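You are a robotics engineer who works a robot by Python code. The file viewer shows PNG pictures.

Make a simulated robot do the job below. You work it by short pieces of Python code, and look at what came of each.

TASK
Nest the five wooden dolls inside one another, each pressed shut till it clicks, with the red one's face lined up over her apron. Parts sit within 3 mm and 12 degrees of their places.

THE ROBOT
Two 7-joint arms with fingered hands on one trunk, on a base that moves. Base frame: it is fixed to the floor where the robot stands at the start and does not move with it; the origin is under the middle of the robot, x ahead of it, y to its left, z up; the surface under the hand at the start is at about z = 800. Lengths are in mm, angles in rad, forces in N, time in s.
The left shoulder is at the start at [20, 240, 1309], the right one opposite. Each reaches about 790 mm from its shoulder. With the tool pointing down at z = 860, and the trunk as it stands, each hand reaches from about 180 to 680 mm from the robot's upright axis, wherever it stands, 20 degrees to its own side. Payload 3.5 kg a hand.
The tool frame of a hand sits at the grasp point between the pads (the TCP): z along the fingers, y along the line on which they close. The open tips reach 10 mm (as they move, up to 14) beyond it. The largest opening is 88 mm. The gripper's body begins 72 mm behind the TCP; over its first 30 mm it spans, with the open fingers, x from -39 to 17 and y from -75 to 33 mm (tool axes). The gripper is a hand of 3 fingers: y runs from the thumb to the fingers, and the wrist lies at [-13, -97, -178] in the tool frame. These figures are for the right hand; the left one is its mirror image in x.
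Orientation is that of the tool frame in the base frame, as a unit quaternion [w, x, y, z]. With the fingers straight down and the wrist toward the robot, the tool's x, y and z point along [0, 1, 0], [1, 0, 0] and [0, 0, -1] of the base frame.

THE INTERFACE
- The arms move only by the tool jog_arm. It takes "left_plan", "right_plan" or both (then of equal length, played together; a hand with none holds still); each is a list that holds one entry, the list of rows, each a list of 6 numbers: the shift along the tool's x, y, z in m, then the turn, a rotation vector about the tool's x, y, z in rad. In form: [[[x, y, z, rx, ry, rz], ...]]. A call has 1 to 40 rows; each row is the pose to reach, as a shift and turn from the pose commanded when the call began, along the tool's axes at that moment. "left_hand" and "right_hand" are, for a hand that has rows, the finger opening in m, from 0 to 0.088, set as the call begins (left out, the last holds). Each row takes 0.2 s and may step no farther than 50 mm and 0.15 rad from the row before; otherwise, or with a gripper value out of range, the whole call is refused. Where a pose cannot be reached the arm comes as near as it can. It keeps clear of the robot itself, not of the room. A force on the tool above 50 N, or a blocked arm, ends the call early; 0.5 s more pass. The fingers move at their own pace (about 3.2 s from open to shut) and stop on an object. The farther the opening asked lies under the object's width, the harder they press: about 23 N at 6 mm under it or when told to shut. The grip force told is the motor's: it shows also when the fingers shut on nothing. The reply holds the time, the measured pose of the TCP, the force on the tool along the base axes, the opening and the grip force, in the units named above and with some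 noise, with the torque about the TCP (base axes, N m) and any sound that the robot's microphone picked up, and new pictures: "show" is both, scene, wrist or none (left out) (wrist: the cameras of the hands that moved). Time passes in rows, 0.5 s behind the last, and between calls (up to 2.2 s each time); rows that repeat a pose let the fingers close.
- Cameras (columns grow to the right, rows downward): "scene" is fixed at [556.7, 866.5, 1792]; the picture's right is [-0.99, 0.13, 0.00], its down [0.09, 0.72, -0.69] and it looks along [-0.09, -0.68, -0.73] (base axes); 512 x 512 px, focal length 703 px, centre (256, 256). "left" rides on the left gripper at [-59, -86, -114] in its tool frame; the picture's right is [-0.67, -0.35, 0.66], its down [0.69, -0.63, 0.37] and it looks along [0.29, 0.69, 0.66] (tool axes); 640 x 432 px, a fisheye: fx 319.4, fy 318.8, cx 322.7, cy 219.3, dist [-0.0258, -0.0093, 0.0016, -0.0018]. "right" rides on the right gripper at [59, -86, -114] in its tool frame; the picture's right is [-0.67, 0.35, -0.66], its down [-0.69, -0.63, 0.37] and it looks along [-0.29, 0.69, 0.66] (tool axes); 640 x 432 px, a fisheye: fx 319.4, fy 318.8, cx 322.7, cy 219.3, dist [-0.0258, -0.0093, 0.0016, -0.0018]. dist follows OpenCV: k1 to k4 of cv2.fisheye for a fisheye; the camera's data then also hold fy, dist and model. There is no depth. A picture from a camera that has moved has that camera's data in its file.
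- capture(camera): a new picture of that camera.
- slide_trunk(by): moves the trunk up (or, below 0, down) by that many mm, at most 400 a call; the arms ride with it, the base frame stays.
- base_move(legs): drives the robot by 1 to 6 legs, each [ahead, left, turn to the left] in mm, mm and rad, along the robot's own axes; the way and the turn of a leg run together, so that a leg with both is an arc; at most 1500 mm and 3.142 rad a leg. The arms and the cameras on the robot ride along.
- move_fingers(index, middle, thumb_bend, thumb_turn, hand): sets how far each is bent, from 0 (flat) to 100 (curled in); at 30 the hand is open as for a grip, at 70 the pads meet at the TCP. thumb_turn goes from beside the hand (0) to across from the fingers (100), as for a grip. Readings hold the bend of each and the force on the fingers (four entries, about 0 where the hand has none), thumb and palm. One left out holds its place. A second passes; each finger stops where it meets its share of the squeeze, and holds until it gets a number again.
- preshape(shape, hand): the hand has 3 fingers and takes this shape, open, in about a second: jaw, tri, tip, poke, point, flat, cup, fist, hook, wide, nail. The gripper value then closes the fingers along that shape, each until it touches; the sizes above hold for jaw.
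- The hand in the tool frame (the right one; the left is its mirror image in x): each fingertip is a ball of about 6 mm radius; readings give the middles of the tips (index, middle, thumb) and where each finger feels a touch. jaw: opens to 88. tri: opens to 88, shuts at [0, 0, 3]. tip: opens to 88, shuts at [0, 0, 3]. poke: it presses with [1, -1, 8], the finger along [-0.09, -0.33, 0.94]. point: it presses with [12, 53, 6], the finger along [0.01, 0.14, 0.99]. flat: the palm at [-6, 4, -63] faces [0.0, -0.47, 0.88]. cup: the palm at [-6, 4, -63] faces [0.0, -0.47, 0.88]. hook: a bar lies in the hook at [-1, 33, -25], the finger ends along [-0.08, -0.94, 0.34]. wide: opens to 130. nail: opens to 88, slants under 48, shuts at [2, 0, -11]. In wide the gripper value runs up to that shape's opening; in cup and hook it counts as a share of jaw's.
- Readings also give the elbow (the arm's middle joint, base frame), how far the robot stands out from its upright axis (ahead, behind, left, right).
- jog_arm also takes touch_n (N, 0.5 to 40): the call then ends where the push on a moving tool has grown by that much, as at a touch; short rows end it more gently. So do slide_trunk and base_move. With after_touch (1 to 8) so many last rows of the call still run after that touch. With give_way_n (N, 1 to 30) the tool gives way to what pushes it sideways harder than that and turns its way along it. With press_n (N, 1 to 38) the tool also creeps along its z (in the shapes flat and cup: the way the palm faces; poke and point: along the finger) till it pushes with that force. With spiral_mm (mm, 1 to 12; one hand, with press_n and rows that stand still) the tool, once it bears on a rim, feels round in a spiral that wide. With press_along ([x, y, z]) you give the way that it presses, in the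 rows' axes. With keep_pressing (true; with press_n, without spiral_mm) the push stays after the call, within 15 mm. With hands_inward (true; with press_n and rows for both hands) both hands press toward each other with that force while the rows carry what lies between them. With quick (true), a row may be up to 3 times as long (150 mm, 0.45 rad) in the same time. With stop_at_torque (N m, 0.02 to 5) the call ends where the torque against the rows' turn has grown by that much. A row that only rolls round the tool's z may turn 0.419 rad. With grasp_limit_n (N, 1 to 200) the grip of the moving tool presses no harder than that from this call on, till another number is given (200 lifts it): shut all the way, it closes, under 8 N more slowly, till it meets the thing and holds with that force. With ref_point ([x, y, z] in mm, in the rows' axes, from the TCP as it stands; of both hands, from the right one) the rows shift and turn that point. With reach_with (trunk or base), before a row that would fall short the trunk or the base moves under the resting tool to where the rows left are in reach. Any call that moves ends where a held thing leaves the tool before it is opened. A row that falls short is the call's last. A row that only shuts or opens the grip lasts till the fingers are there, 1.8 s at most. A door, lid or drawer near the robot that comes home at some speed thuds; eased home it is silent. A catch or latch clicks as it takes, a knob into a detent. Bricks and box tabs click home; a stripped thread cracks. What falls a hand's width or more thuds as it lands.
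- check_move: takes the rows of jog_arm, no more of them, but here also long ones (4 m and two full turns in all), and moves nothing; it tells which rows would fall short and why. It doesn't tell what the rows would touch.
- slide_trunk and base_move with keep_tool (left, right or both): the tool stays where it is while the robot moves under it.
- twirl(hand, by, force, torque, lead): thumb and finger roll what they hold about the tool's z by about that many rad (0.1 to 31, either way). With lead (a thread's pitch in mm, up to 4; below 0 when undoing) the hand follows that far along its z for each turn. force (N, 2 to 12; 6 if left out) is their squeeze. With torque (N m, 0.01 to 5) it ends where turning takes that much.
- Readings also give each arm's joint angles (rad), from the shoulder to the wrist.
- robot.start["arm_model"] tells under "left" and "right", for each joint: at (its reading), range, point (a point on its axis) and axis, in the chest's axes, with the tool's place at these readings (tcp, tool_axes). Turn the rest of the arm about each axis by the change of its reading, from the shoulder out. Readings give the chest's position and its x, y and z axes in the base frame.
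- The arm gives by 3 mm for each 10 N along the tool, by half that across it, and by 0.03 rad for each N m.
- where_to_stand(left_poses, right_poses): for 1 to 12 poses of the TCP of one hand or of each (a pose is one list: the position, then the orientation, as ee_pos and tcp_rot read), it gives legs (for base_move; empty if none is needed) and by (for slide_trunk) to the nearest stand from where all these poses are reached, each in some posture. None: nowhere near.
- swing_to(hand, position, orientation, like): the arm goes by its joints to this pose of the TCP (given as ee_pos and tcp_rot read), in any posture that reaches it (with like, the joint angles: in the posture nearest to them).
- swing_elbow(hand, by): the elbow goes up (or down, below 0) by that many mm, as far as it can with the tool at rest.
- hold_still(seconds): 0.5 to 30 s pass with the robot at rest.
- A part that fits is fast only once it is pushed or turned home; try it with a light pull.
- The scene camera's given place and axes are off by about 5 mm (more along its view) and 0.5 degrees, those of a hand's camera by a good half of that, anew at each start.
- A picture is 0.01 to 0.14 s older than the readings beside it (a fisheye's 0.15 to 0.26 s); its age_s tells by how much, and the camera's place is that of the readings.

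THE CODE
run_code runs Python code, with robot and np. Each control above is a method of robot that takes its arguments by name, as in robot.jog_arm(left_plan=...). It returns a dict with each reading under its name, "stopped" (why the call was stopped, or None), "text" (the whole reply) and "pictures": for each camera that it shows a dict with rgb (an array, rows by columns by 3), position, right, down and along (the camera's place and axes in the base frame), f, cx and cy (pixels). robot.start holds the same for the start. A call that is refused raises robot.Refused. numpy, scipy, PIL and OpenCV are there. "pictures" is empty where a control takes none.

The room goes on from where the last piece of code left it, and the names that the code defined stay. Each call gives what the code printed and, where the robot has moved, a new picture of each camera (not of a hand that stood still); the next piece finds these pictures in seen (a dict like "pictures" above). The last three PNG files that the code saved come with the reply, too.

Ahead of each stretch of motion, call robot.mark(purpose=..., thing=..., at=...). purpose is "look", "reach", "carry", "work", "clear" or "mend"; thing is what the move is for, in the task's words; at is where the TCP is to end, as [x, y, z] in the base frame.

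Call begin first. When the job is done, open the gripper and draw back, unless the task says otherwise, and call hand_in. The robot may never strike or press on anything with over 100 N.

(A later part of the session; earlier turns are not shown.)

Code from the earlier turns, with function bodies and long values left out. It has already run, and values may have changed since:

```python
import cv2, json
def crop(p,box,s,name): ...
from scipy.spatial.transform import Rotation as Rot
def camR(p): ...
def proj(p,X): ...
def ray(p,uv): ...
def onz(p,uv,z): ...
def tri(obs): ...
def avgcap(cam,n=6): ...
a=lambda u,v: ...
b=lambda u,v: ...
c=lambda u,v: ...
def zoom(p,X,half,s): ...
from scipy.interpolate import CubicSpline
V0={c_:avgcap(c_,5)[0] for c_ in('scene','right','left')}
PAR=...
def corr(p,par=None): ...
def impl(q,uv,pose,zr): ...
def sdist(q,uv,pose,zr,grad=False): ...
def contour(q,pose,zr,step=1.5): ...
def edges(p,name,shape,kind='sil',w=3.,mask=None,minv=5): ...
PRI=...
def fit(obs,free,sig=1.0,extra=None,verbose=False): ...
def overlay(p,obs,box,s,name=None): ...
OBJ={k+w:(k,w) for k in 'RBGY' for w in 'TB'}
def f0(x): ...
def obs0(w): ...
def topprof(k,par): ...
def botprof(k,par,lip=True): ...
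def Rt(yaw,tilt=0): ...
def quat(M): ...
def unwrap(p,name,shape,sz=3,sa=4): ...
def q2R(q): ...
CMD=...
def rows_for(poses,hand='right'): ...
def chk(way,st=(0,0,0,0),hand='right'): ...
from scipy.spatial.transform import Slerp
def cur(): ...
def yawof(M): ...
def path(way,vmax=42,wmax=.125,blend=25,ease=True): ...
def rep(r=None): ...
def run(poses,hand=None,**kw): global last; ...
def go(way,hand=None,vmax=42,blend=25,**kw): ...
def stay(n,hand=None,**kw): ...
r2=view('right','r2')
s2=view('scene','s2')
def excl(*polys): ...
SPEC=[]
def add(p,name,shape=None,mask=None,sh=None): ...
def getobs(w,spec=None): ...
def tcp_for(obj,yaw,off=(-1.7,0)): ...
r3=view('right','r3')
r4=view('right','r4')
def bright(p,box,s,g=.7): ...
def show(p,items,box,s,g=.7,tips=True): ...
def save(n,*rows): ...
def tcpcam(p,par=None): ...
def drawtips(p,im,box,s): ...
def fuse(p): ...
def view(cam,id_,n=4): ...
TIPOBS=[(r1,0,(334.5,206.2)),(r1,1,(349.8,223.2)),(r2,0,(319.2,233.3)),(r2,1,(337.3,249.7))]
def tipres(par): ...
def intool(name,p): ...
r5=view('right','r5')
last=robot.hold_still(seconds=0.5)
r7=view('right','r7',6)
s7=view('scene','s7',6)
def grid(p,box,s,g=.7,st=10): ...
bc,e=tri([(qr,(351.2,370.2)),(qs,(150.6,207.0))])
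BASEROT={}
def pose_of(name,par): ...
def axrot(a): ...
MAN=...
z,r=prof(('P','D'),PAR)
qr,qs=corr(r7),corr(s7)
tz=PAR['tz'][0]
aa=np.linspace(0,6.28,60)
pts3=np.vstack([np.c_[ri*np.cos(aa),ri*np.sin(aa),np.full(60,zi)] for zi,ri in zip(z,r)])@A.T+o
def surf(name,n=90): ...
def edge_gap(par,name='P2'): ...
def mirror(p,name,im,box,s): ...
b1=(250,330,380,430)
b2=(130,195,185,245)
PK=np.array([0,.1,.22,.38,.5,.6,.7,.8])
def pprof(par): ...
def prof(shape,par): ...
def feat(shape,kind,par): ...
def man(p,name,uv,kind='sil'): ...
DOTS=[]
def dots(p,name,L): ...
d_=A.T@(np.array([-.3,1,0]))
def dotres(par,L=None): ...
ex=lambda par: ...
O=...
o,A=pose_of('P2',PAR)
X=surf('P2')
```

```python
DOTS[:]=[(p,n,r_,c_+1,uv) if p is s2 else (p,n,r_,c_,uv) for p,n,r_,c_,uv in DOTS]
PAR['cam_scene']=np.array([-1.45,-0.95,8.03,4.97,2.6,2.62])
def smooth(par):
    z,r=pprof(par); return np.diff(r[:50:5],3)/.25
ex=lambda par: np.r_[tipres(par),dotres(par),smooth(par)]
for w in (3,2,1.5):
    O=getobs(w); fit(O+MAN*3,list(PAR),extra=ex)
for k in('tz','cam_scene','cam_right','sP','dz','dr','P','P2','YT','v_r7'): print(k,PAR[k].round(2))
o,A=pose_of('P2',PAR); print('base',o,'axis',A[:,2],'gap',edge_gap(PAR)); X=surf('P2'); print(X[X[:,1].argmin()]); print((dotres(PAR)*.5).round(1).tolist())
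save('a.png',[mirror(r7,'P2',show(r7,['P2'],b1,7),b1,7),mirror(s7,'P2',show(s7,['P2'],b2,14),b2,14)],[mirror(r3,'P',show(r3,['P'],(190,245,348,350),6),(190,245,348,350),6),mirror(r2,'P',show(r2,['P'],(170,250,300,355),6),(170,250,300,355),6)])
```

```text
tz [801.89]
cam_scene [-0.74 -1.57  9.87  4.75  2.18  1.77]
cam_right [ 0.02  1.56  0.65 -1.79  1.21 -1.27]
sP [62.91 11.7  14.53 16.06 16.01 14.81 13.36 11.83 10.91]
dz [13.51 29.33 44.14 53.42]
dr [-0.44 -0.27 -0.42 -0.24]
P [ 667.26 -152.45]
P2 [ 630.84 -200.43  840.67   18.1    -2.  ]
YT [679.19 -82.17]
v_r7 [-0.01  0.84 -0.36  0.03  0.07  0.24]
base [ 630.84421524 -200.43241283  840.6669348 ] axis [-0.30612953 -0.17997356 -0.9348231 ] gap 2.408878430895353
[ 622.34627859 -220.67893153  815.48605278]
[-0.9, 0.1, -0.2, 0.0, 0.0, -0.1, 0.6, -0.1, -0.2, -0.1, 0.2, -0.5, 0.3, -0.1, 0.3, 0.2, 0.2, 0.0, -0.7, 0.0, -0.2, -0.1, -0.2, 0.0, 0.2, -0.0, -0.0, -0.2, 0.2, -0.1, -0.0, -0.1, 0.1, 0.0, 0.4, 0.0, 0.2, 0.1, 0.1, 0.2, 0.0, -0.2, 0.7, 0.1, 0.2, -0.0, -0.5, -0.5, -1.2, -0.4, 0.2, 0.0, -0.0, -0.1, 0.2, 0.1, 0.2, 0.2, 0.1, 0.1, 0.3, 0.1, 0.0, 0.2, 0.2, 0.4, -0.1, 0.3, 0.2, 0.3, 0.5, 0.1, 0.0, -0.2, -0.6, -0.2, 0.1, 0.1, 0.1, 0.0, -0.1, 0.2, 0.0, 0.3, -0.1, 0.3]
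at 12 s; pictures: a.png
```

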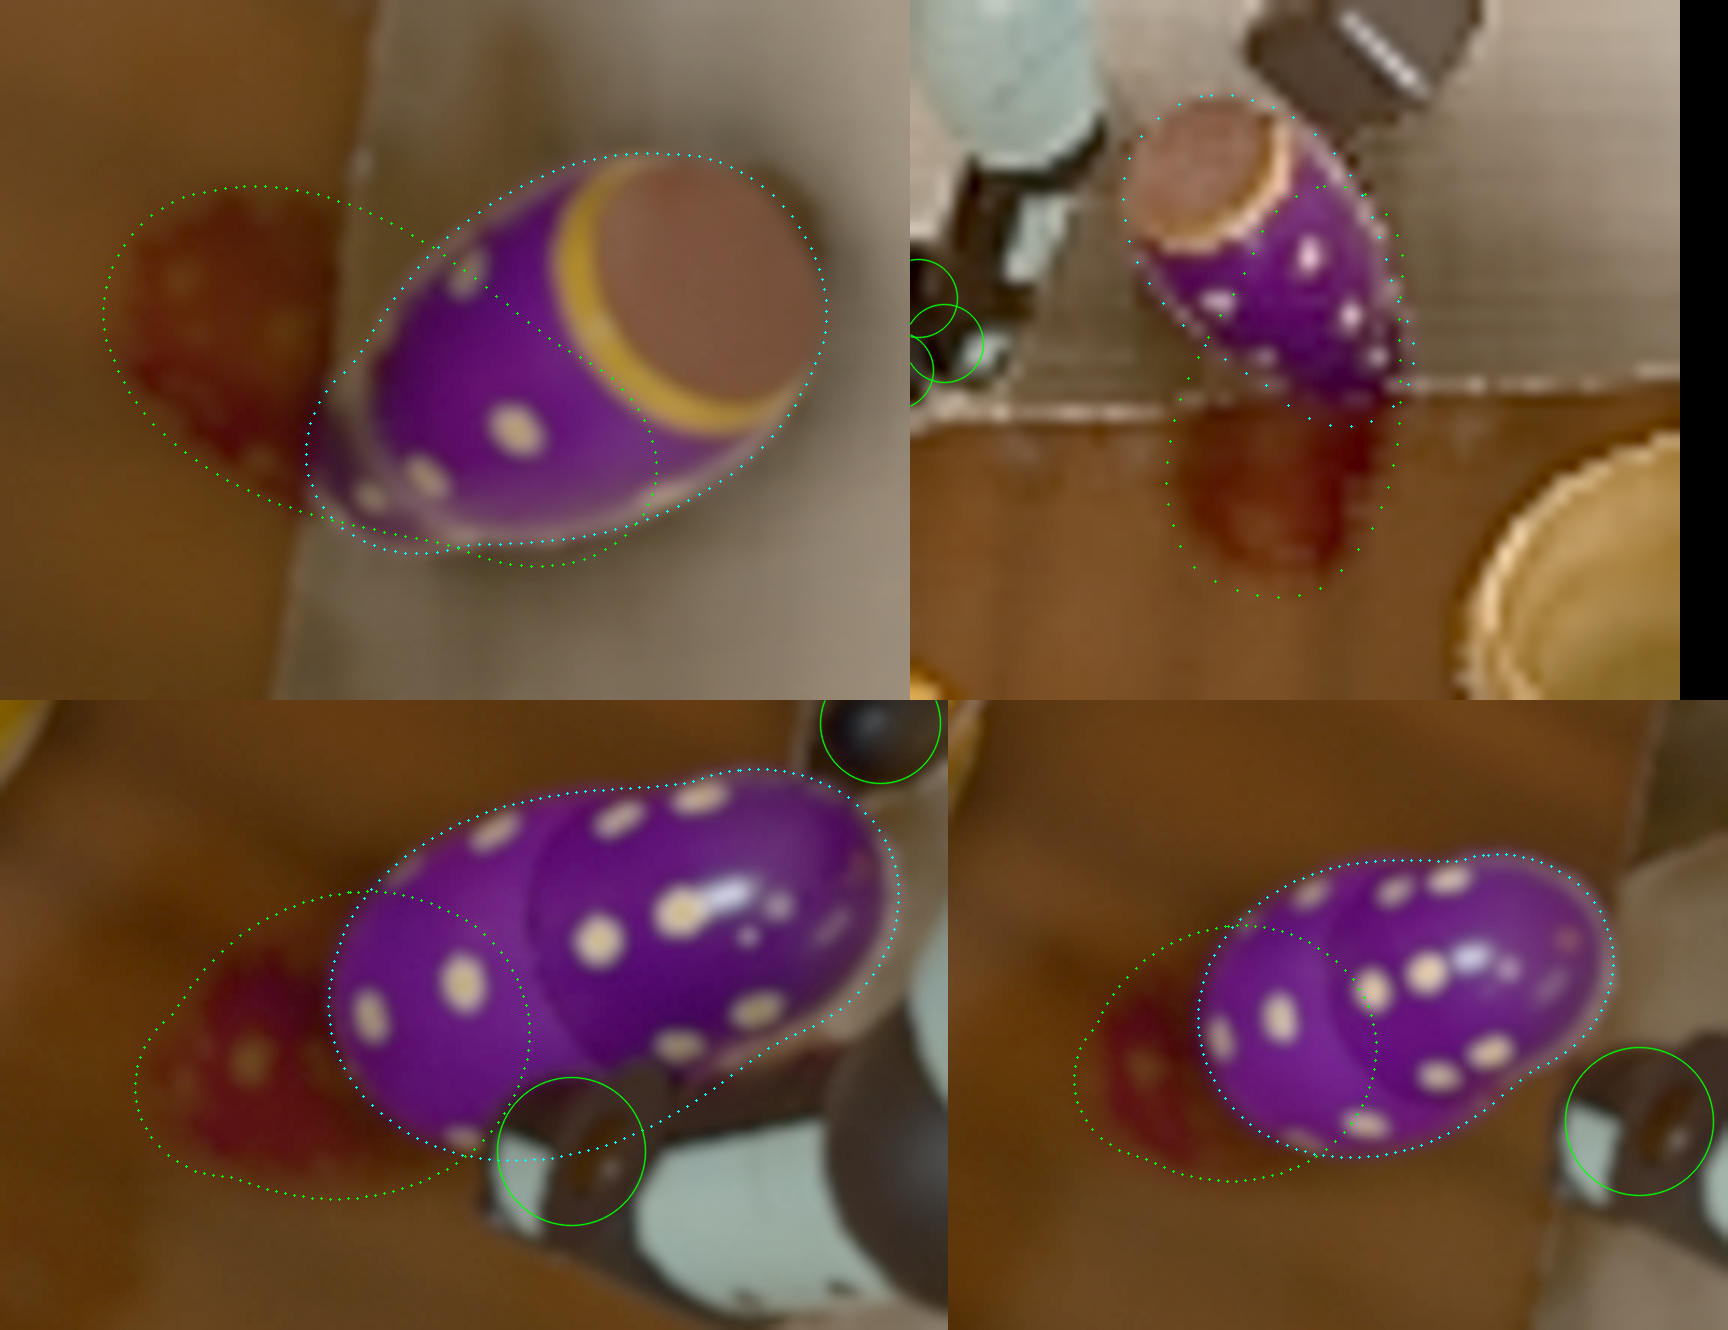

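```python
def unit(v): v=np.array(v,float); return v/np.linalg.norm(v)
def graspA(s=17,delta=20):
    o,A=pose_of('P2',PAR); a_=A[:,2]; y=np.array([1,-.05,0.]); y[2]=-(y[:2]@a_[:2])/a_[2]; y=unit(y)
    x0=np.cross(y,a_); z=a_*np.cos(np.radians(delta))-x0*np.sin(np.radians(delta)); M=np.array([np.cross(y,z),y,z]).T
    return o+a_*s-M@[-1.0,-0.5,2.5],M
g,M=graspA(); print(g,M.round(3)); pre=g-45*M[:,2]
for nm,v in dict(wrist=[-13,-97,-178],cam=[59,-86,-114],idx=[4,29,3],mid=[-9,29,3],th=[0,-29,2]).items(): print(nm,(g+M@v).round())
CMD['right']=cur(); CMD['left']=(np.array(last['left_ee_pos']),q2R(last['left_tcp_rot']))
def Rroll(yaw,roll): return Rt(yaw)@Rot.from_euler('y',roll,degrees=True).as_matrix()
print(Rroll(15,90).round(2))
H=np.array([555,235,1000.])
for yaw in (0,15):
  for roll in (80,95):
    MR=Rroll(yaw,roll); ML=Rroll(yaw,roll+20-180)
    print(yaw,roll,robot.check_move(right_plan=[rows_for([(pre,M),(g,M),(g+[15,25,90],M),(np.array([580,30,1010]),Rroll(5,20)),(H,MR)])])['text'].split('\n')[0])
    print(robot.check_move(left_plan=[rows_for([(H-90*ML[:,2],ML),(H-30*ML[:,2],ML),(np.array([394,33,930]),Rt(-30)),(np.array([394,33,852]),Rt(-30))],'left')])['text'].split('\n')[0])
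```

```text
[ 626.71257312 -201.39114738  826.16641158] [[-0.114  0.952 -0.284]
 [ 0.862 -0.048 -0.505]
 [-0.494 -0.303 -0.815]]
wrist [ 586. -118. 1007.]
cam [571. -89. 916.]
idx [ 653. -201.  813.]
mid [ 654. -212.  819.]
th [ 599. -201.  833.]
[[-0.    0.97 -0.26]
 [ 0.    0.26  0.97]
 [ 1.    0.   -0.  ]]
0 80 every row is in reach
every row is in reach
0 95 every row is in reach
every row is in reach
15 80 every row is in reach
every row is in reach
15 95 every row is in reach
every row is in reach
at 12 s; pictures: scene
```

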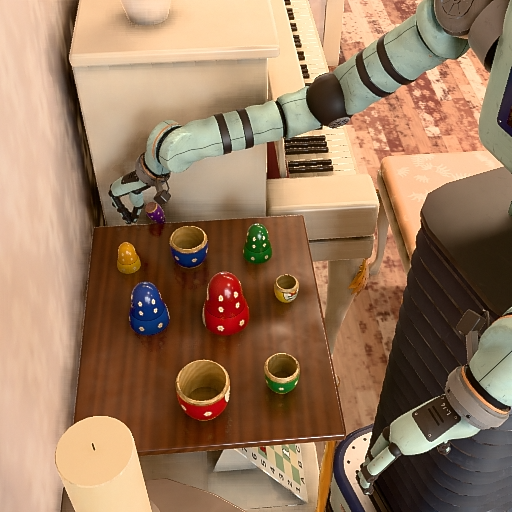

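```python
g,M=graspA(16); pre=g-45*M[:,2]
robot.mark(purpose='mend',thing='smallest (purple) doll, wedged beside the table',at=[float(v) for v in g])
go([(655,-163,872,Slerp([0,1],Rot.from_matrix([cur()[1],M]))(.6).as_matrix()),(*pre,M)],hand=46,vmax=12,grasp_limit_n=12)
r8=view('right','r8',5); s8=view('scene','s8',5)
save('a.png',show(r8,['P2','YT'],(0,100,420,432),4)); save('b.png',show(s8,['P2'],(100,120,220,250),8))
```

```text
t 13.9 pos [638.1, -178.0, 864.8] yaw -2.8 zax [-0.279 -0.509] F [-0.3, 0.0, 0.9] M [0.02, -0.02, -0.03] open 45.0 grip 0.0 ff [0.0, 0.1, 0.0, 0.0, 0.0, 0.0] tips [[5.5, 29.0, 3.5], [-10.6, 29.6, 4.2], [0.1, -29.7, 2.0]] elb [322.4, -143.6, 1108.1] stop None
    right joints allow a turn about the tool's z of : [0.873, -0.698]
at 14 s; pictures: scene, right, a.png, b.png
```

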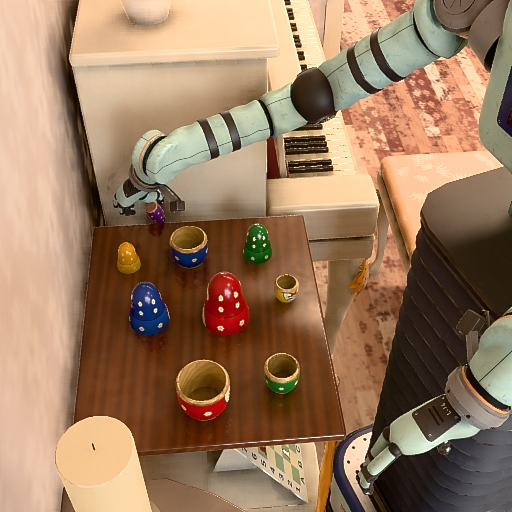

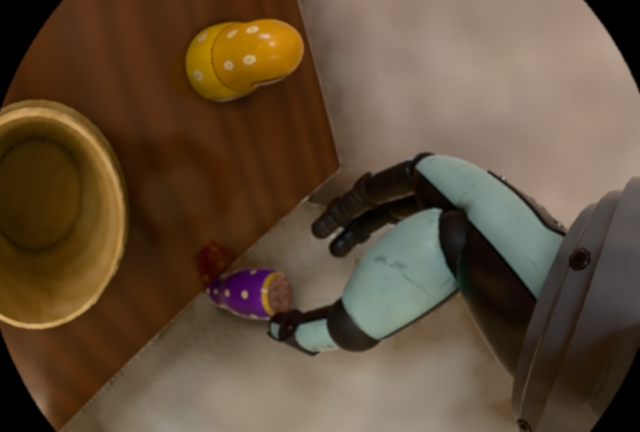

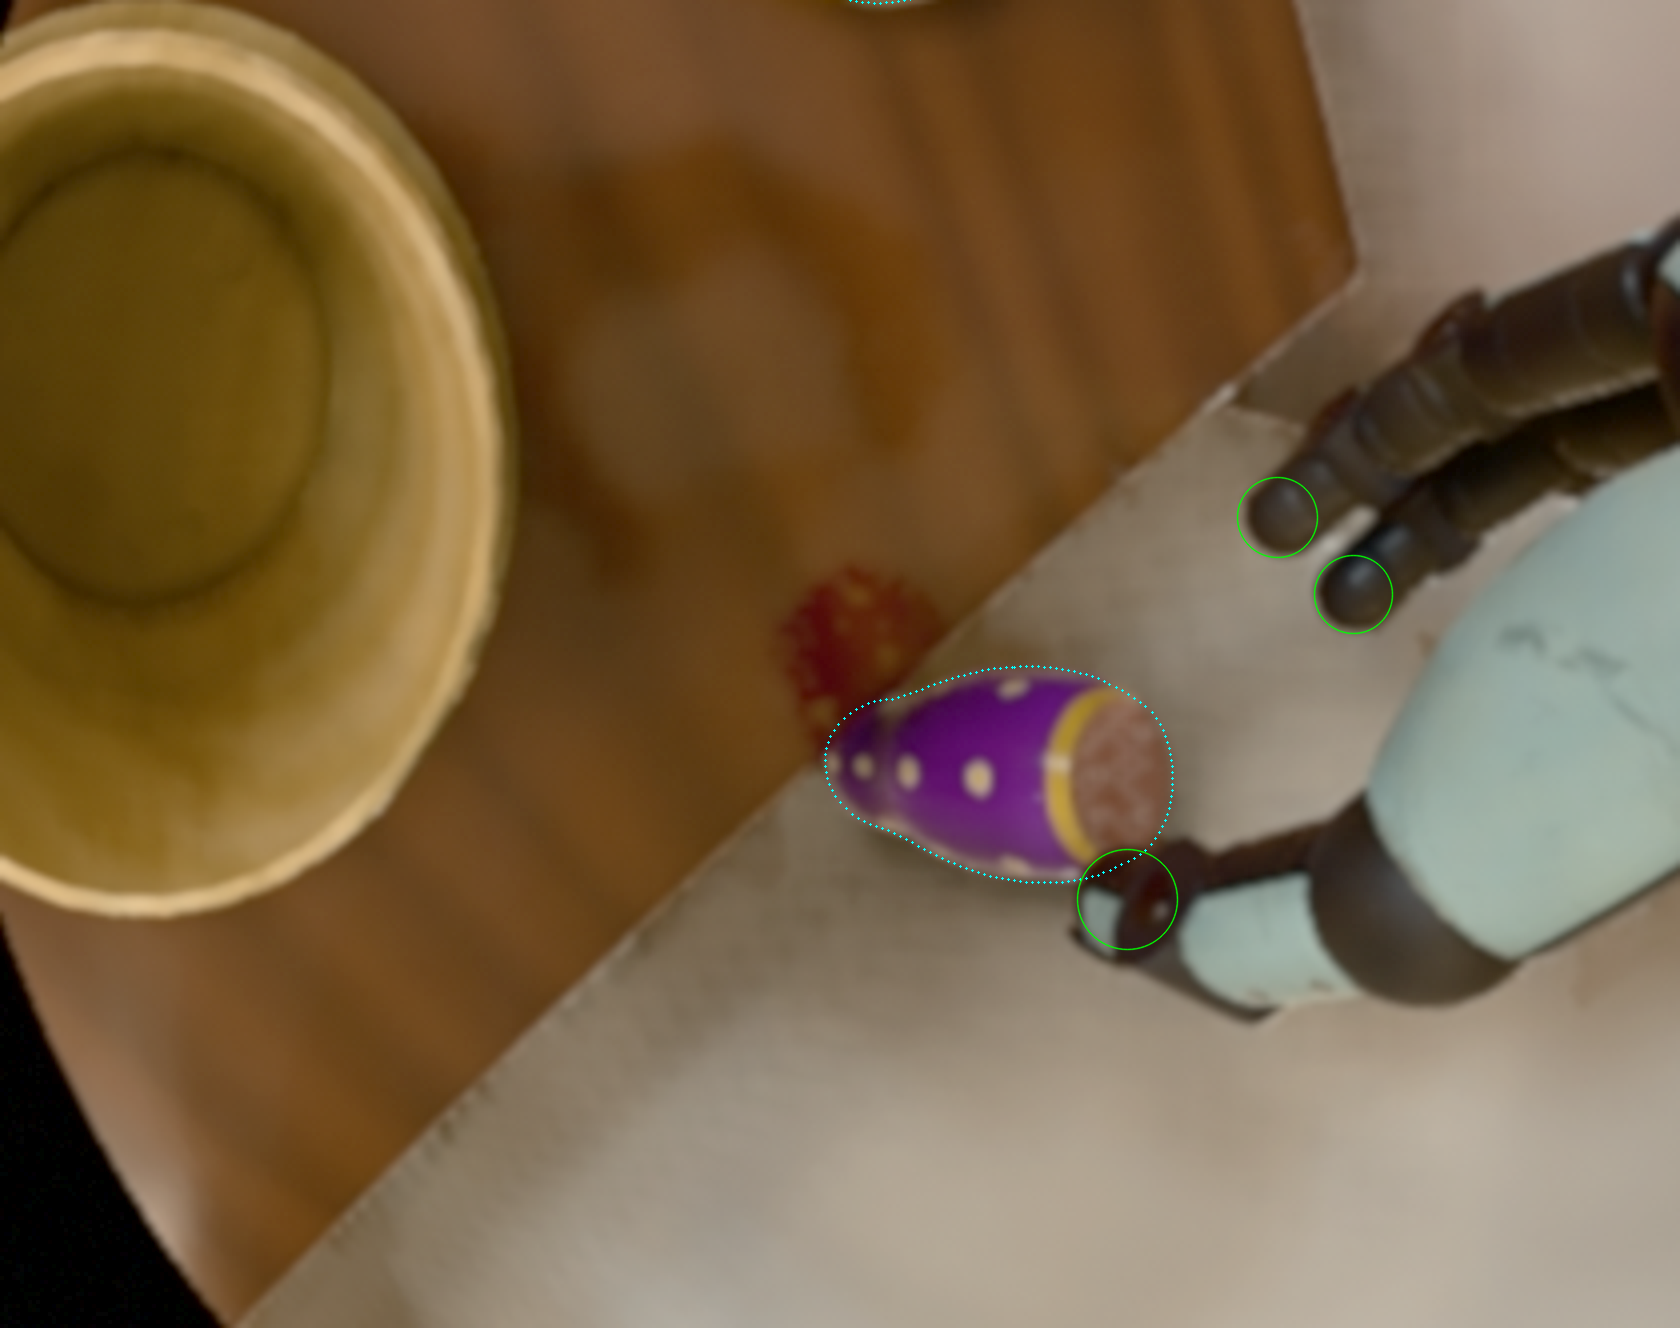

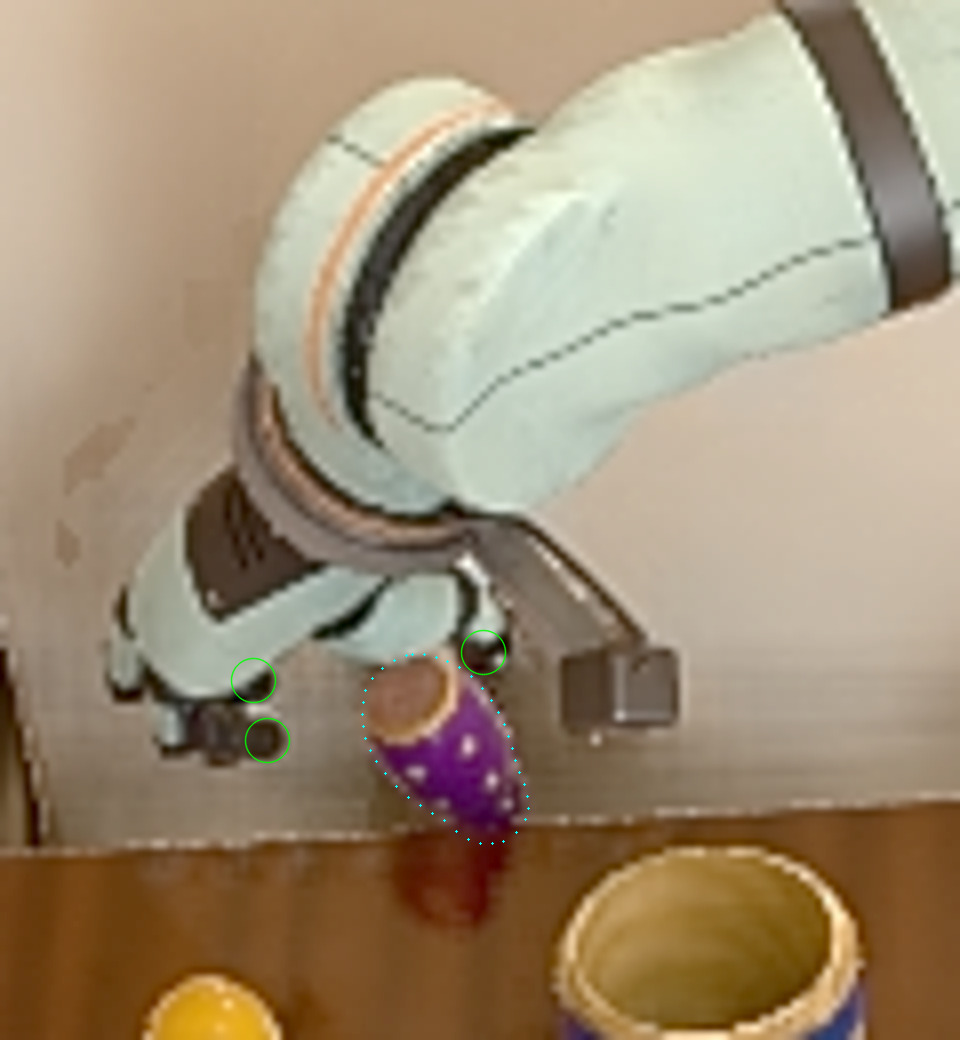

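```python
def blob(p,u,v,rad=4.5):
    im=p['rgb'].astype(float); G=im[...,1]
    for _ in range(4):
        yy,xx=np.mgrid[int(v-rad-2):int(v+rad+3),int(u-rad-2):int(u+rad+3)]; m=np.hypot(xx+.5-u,yy+.5-v)<rad; g_=G[yy,xx]
        lo,hi=g_[m].min(),g_[m].max(); w=np.clip((g_-lo)/(hi-lo)-.3,0,.4)*m; u=(w*(xx+.5)).sum()/w.sum(); v=(w*(yy+.5)).sum()/w.sum()
    return round(u,2),round(v,2)
f8=lambda u,v:(u/4,100+v/4)
dots(r8,'P2',[(0,0,*blob(r8,*f8(978,778),6)),(1,0,*blob(r8,*f8(908,773),5)),(2,0,*blob(r8,*f8(863,767),3.5)),(0,1,*blob(r8,*f8(1013,688),3.5))])
add(r8,'YT'); add(r8,'P2',mask=lambda e:(e[:,0]>228)&~((e[:,0]>266)&(e[:,1]>308)))
TIPOBS+= [(r8,0,f8(1283,517)),(r8,1,f8(1356,593))]
for w in (2.5,1.5):
    O=getobs(w); fit(O+MAN*3,list(PAR),extra=ex)
for k in('tz','cam_scene','cam_right','sP','P2','YT','v_r8'): print(k,PAR[k].round(2))
o,A=pose_of('P2',PAR); print('base',o,'axis',A[:,2],'gap',edge_gap(PAR)); X=surf('P2'); print(X[X[:,1].argmin()]); print((dotres(PAR)*.5).round(1).tolist()[-28:])
print(tcpcam(r8,PAR)[0],cur()[0],graspA(16)[0])
q=corr(r8)
def circ(P_):
    A_=np.c_[2*P_[:,:2],np.ones(len(P_))]; s=np.linalg.lstsq(A_,(P_[:,:2]**2).sum(1),rcond=None)[0]; return s[:2].round(1),np.sqrt(s[2]+s[0]**2+s[1]**2).round(2)
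for z in (804,806,808,810): print('floor',z,circ(onz(q,[f8(140,148),f8(280,205),f8(330,370),f8(280,535),f8(140,607),f8(10,535),f8(10,240)],z)))
for z in (857,858,859): print('lip in',z,circ(onz(q,[f8(140,65),f8(320,150),f8(440,320),f8(478,480),f8(430,700),f8(300,855),f8(140,897),f8(10,860)],z)),'out',circ(onz(q,[f8(140,28),f8(340,128),f8(462,305),f8(500,480),f8(445,712),f8(310,872),f8(140,917),f8(10,888)],z)),PAR['BB'])
save('a.png',show(r8,['P2'],(190,245,320,345),9))
```

```text
tz [802.]
cam_scene [-0.64 -2.07  9.42  4.33  2.29  1.38]
cam_right [-0.2   1.81  0.17 -0.6   1.5  -0.78]
sP [62.74 11.81 14.58 16.03 16.03 14.91 13.44 11.85 10.92]
P2 [ 630.8  -201.27  839.64   17.5    -1.51]
YT [679.03 -81.92]
v_r8 [-0.43  0.54  0.43  0.64 -0.03  0.19]
base [ 630.79822808 -201.2663541   839.64013728] axis [-0.31111177 -0.17408871 -0.93429256] gap 2.4377922679575548
[ 622.15860936 -221.42646483  814.48072618]
[-0.0, 0.1, 0.3, 0.3, 0.6, 0.2, 0.2, -0.3, -0.6, -0.2, 0.0, 0.1, 0.0, 0.0, -0.1, 0.2, -0.0, 0.3, -0.1, 0.3, -0.1, 0.1, -0.1, -0.2, 0.0, 0.1, -0.2, 0.0]
[ 639.12742749 -177.76745915  864.97722547] [ 638.1 -178.   864.8] [ 626.90364051 -201.96082042  826.08952331]
floor 804 (array([562.3, -84.3]), np.float64(24.88))
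floor 806 (array([562.5, -84. ]), np.float64(24.55))
floor 808 (array([562.8, -83.8]), np.float64(24.22))
floor 810 (array([563. , -83.5]), np.float64(23.89))
lip in 857 (array([561.5, -84.1]), np.float64(30.72)) out (array([561.3, -83.6]), np.float64(33.01)) [561.77031565 -84.2772722 ]
lip in 858 (array([561.7, -83.9]), np.float64(30.41)) out (array([561.5, -83.4]), np.float64(32.67)) [561.77031565 -84.2772722 ]
lip in 859 (array([561.9, -83.7]), np.float64(30.09)) out (array([561.7, -83.2]), np.float64(32.33)) [561.77031565 -84.2772722 ]
at 14 s; pictures: a.png
```

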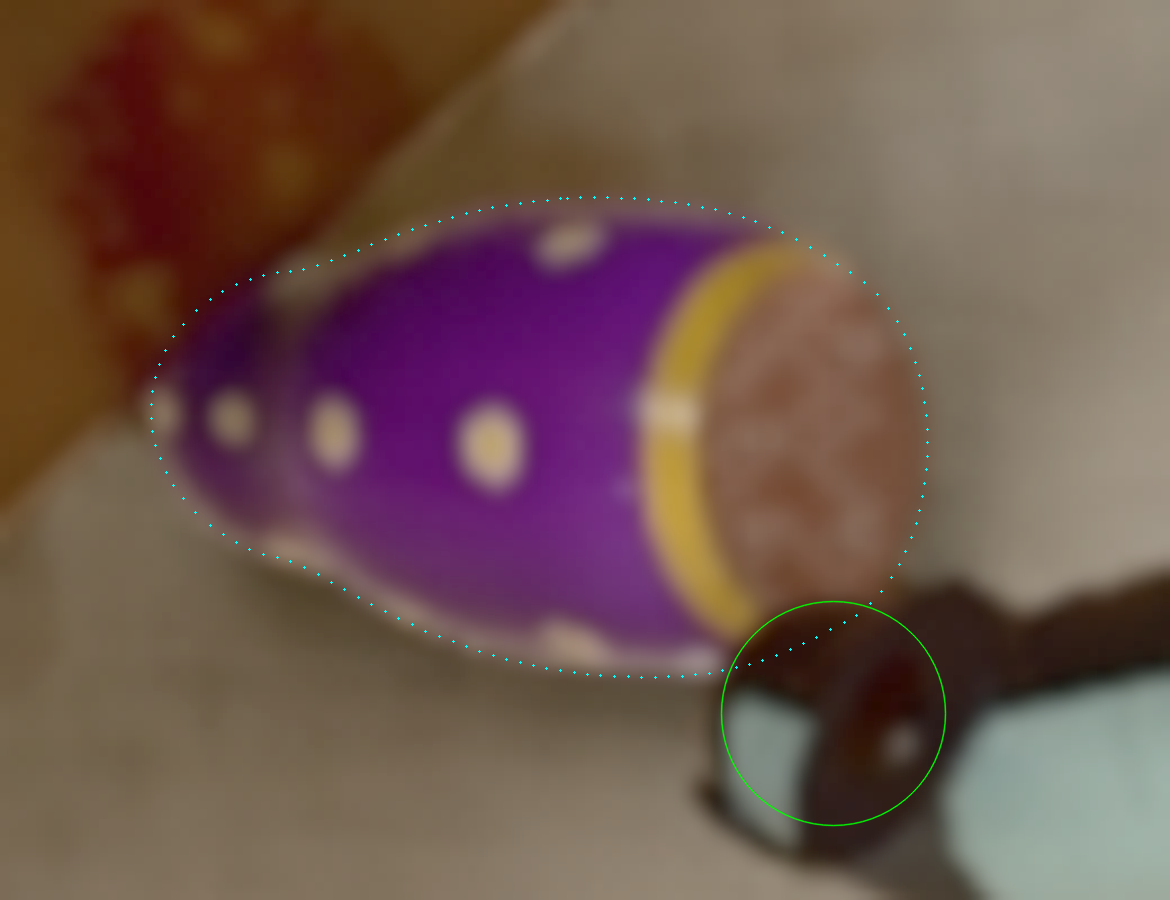

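```python
EST={}
def cur(hand='right'):
    if hand in EST and EST[hand][0]==last['time']: return EST[hand][1].copy(),EST[hand][2]
    return np.array(last[hand+'_ee_pos'],float),q2R(last[hand+'_tcp_rot'])
def setest(p): EST[p['cam']]=(last['time'],*tcpcam(p,PAR))
setest(r8); g,M=graspA(17)
robot.mark(purpose='mend',thing='smallest (purple) doll, wedged beside the table',at=[float(v) for v in g])
go([(*g,M)],vmax=5,touch_n=4)
r9=view('right','r9',5)
save('a.png',show(r9,['P2','YT'],(130,0,400,360),4))
```

```text
t 16.6 pos [627.2, -200.8, 825.1] yaw -2.7 zax [-0.289 -0.502] F [-0.2, -0.9, 1.1] M [-0.04, 0.04, -0.02] open 45.0 grip 0.1 ff [0.0, 0.0, 0.0, 0.0, 0.1, 0.0] tips [[5.5, 29.0, 3.5], [-10.6, 29.6, 4.2], [0.1, -29.7, 2.0]] elb [316.7, -146.7, 1106.4] stop None
    right joints allow a turn about the tool's z of : [0.698, -0.524]
at 17 s; pictures: scene, right, a.png
```

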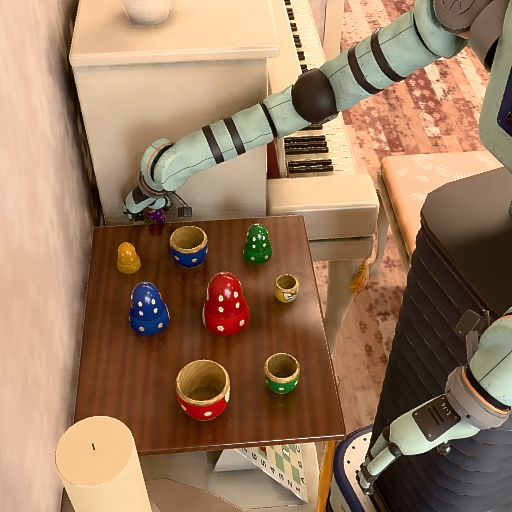

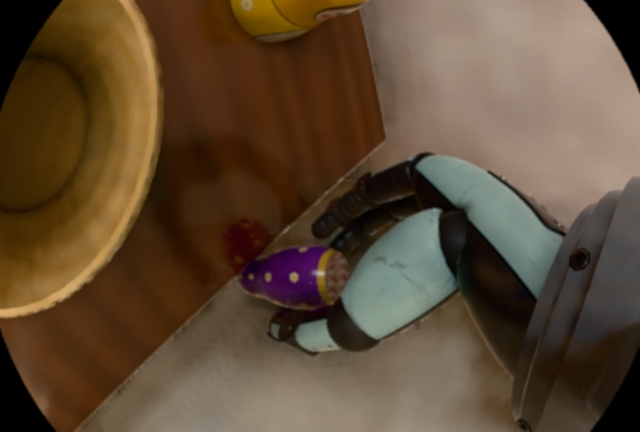

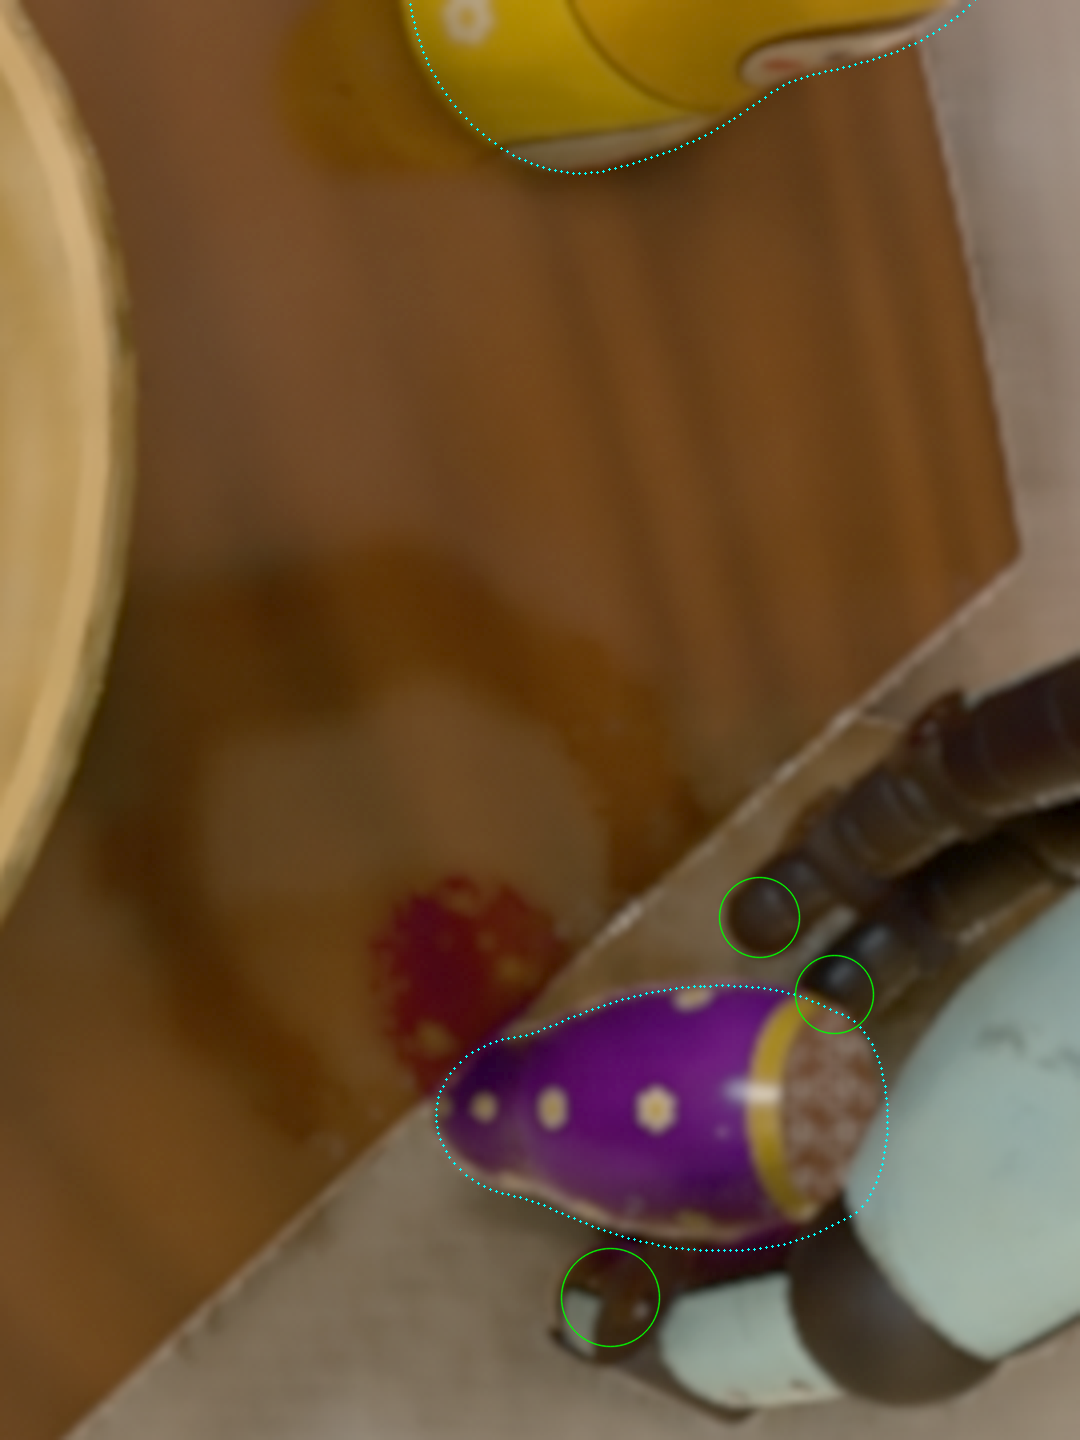

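```python
f9=lambda u,v:(130+u/4,v/4)
dots(r9,'P2',[(0,0,*blob(r9,*f9(656,1108),7.5)),(1,0,*blob(r9,*f9(553,1108),6.5)),(2,0,*blob(r9,*f9(484,1106),4.5))])
add(r9,'YT'); man(r9,'P2',[f9(*u) for u in [(500,1030),(560,1015),(620,991),(680,981),(740,981),(790,989),(740,1243),(690,1243),(640,1237),(580,1219),(530,1196),(490,1182),(450,1152)]])
for w in (3,1.5):
    O=getobs(w); fit(O+MAN*3,list(PAR),extra=ex)
for k in('P2','v_r9','cam_right'): print(k,PAR[k].round(2))
o,a_=intool('P2',r9); print(o,a_)
for tp in r9['tips']:
    s_=(tp-o)@a_; print('s',s_.round(1),'rel',(tp-o-s_*a_).round(1))
print((dotres(PAR)*.5).round(1).tolist()[-14:])
```

```text
P2 [ 630.98 -201.52  839.18   17.45   -1.67]
v_r9 [-0.09 -0.4   0.88 -0.37 -0.02 -0.23]
cam_right [-0.21  1.88  0.6  -0.72  1.52 -0.79]
[ -7.00987406  -0.51918729 -12.4367928 ] [0.343027   0.00297139 0.93932084]
s 19.3 rel [ 5.9 29.5 -2.2]
s 14.5 rel [-8.6 30.1  3. ]
s 15.9 rel [  1.7 -29.2  -0.5]
[-0.1, -0.1, -0.1, -0.3, -0.0, -0.1, 0.0, 0.0, -0.2, 0.4, -0.0, 0.3, 0.2, 0.2]
at 17 s; pictures: none, as the robot has not moved
```

```python
stay(4,hand=25.5,grasp_limit_n=12); print(last['right_bend'])
r10=view('right','r10',1); r10=view('right','r10',4)
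save('a.png',show(r10,['P2'],(220,200,380,350),7))
```

```text
t 18.4 pos [627.3, -200.8, 825.2] yaw -2.7 zax [-0.289 -0.502] F [-0.2, -0.3, 0.6] M [0.01, 0.02, 0.02] open 26.9 grip 2.8 ff [2.0, 0.7, 0.0, 0.1, 2.6, 0.0] tips [[5.3, 17.7, 3.0], [-9.1, 16.8, 2.3], [0.2, -20.9, 2.2]] elb [316.7, -146.7, 1106.4] stop None
    right_mean force : [0.13, 0.11, 0.17]
    right_touch : [[4.1, 13.9, 3.8], [-7.3, 13.2, 3.3], [-0.2, -15.1, 3.1]]
    right joints allow a turn about the tool's z of : [0.698, -0.524]
[60.0, 60.0, 56.0, 100.0]
at 18 s; pictures: scene, right, a.png
```

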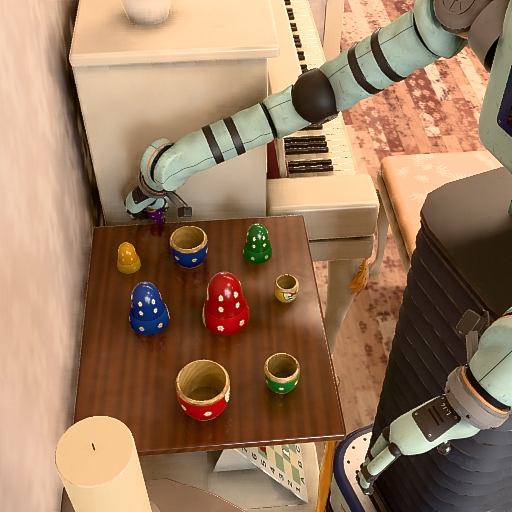

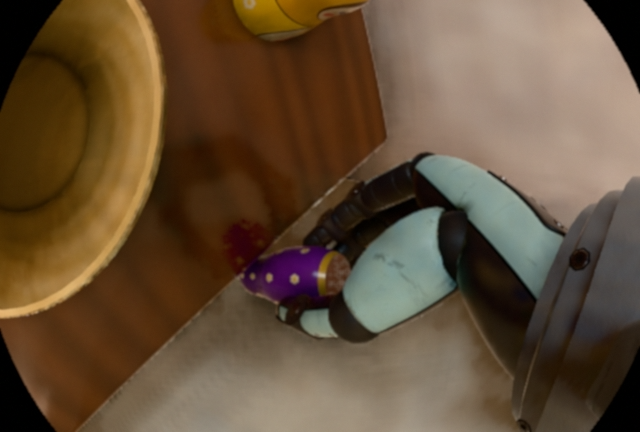

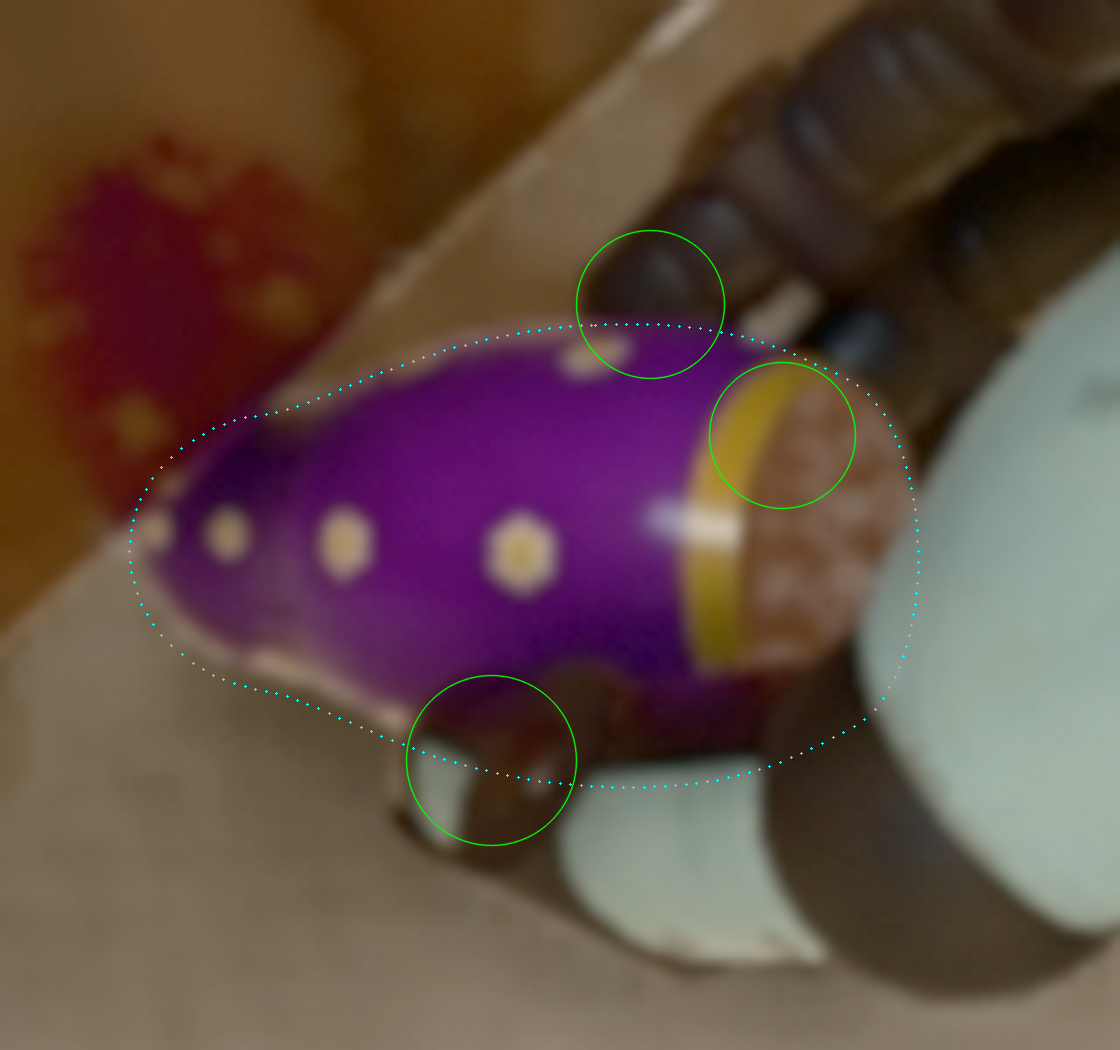

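```python
stay(3,hand=22.4,grasp_limit_n=7)
p0,M0=cur(); tips0=np.array(last['right_fingertips'])
if last['right_gripper_force']>5 and min(last['right_finger forces'][:2])>1:
    go([(*(p0+10*unit([.28,.17,.94])),M0)],vmax=4)
r11=view('right','r11',1); r11=view('right','r11',4)
save('a.png',[show(r10,[],(220,200,380,350),5),show(r11,[],(220,200,380,350),5)])
```

```text
t 19.2 pos [627.3, -200.9, 825.3] yaw -2.7 zax [-0.289 -0.502] F [0.4, 0.4, 0.5] M [-0.01, 0.04, -0.02] open 26.2 grip 4.7 ff [3.0, 0.8, 0.0, 0.0, 4.1, 0.1] tips [[6.2, 17.9, 2.8], [-10.1, 18.9, 2.5], [0.8, -19.9, 2.2]] elb [316.7, -146.7, 1106.4] stop None
    right_mean force : [0.05, 0.26, 0.19]
    right_touch : [[4.1, 14.0, 3.9], [-7.5, 12.8, 3.0], [0.2, -16.1, 3.6]]
    right joints allow a turn about the tool's z of : [0.698, -0.524]
at 19 s; pictures: scene, a.png
```

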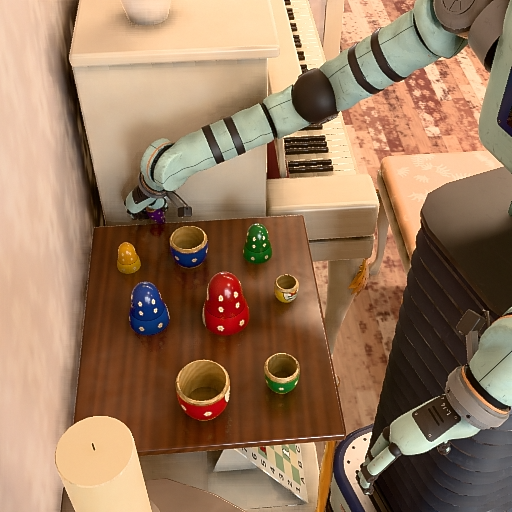

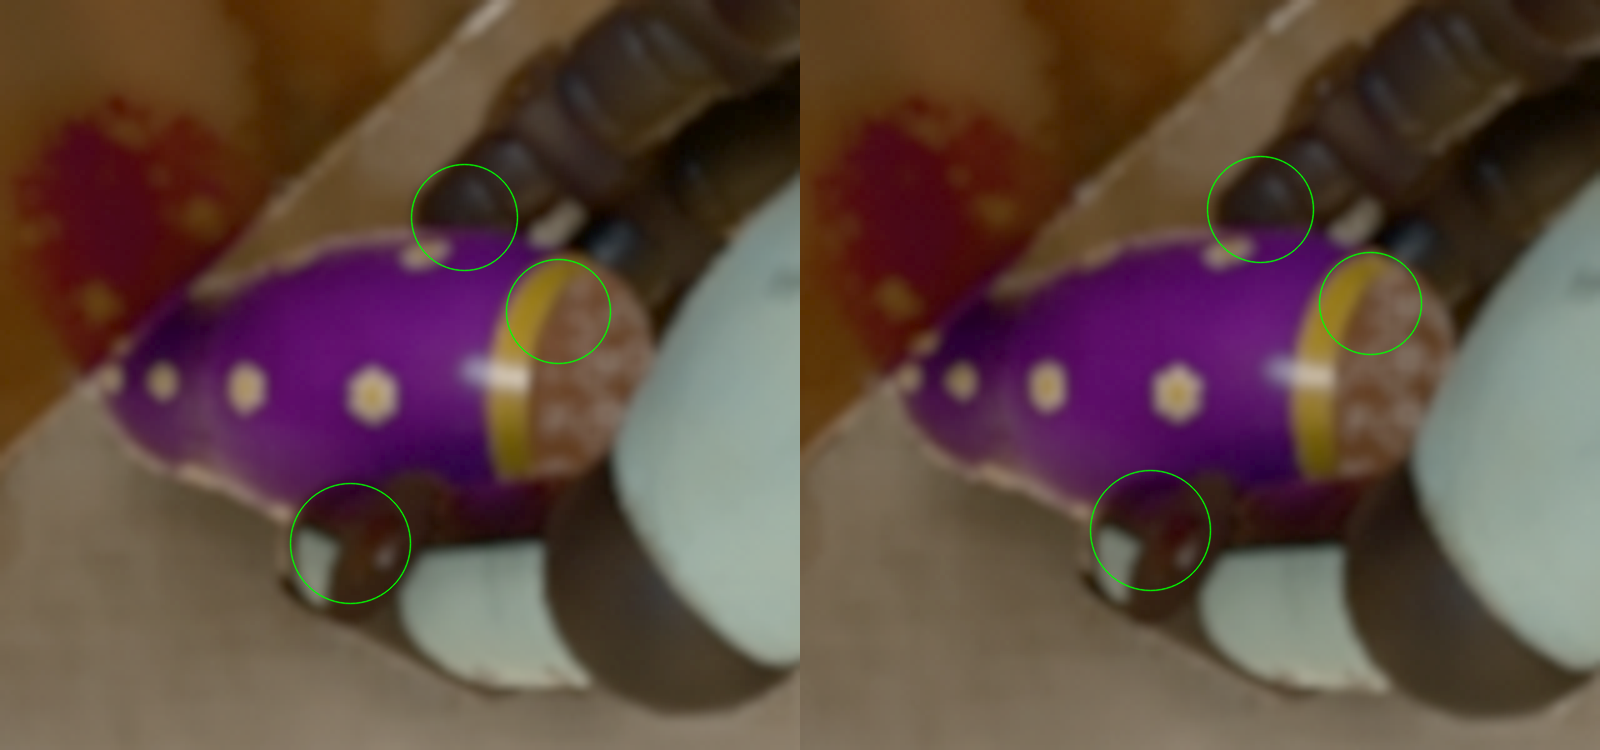

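```python
p0,M0=cur()
go([(*(p0+10*unit([.28,.17,.94])),M0)],vmax=4)
r12=view('right','r12',1); r12=view('right','r12',4)
save('a.png',[show(r11,[],(220,200,380,350),5),show(r12,[],(220,200,380,350),5)])
```

```text
t 20.3 pos [629.5, -200.7, 832.7] yaw -2.7 zax [-0.289 -0.502] F [0.2, -0.5, -0.2] M [0.0, -0.01, 0.0] open 26.4 grip 5.5 ff [3.1, 1.5, 0.1, 0.1, 4.4, 0.0] tips [[6.2, 17.9, 2.8], [-8.1, 17.2, 2.9], [0.8, -19.9, 2.2]] elb [319.2, -144.9, 1107.5] stop None
    right_touch : [[3.7, 14.7, 4.4], [-6.4, 14.2, 2.7], [-0.3, -16.0, 2.3]]
    right joints allow a turn about the tool's z of : [0.698, -0.698]
at 20 s; pictures: scene, right, a.png
```

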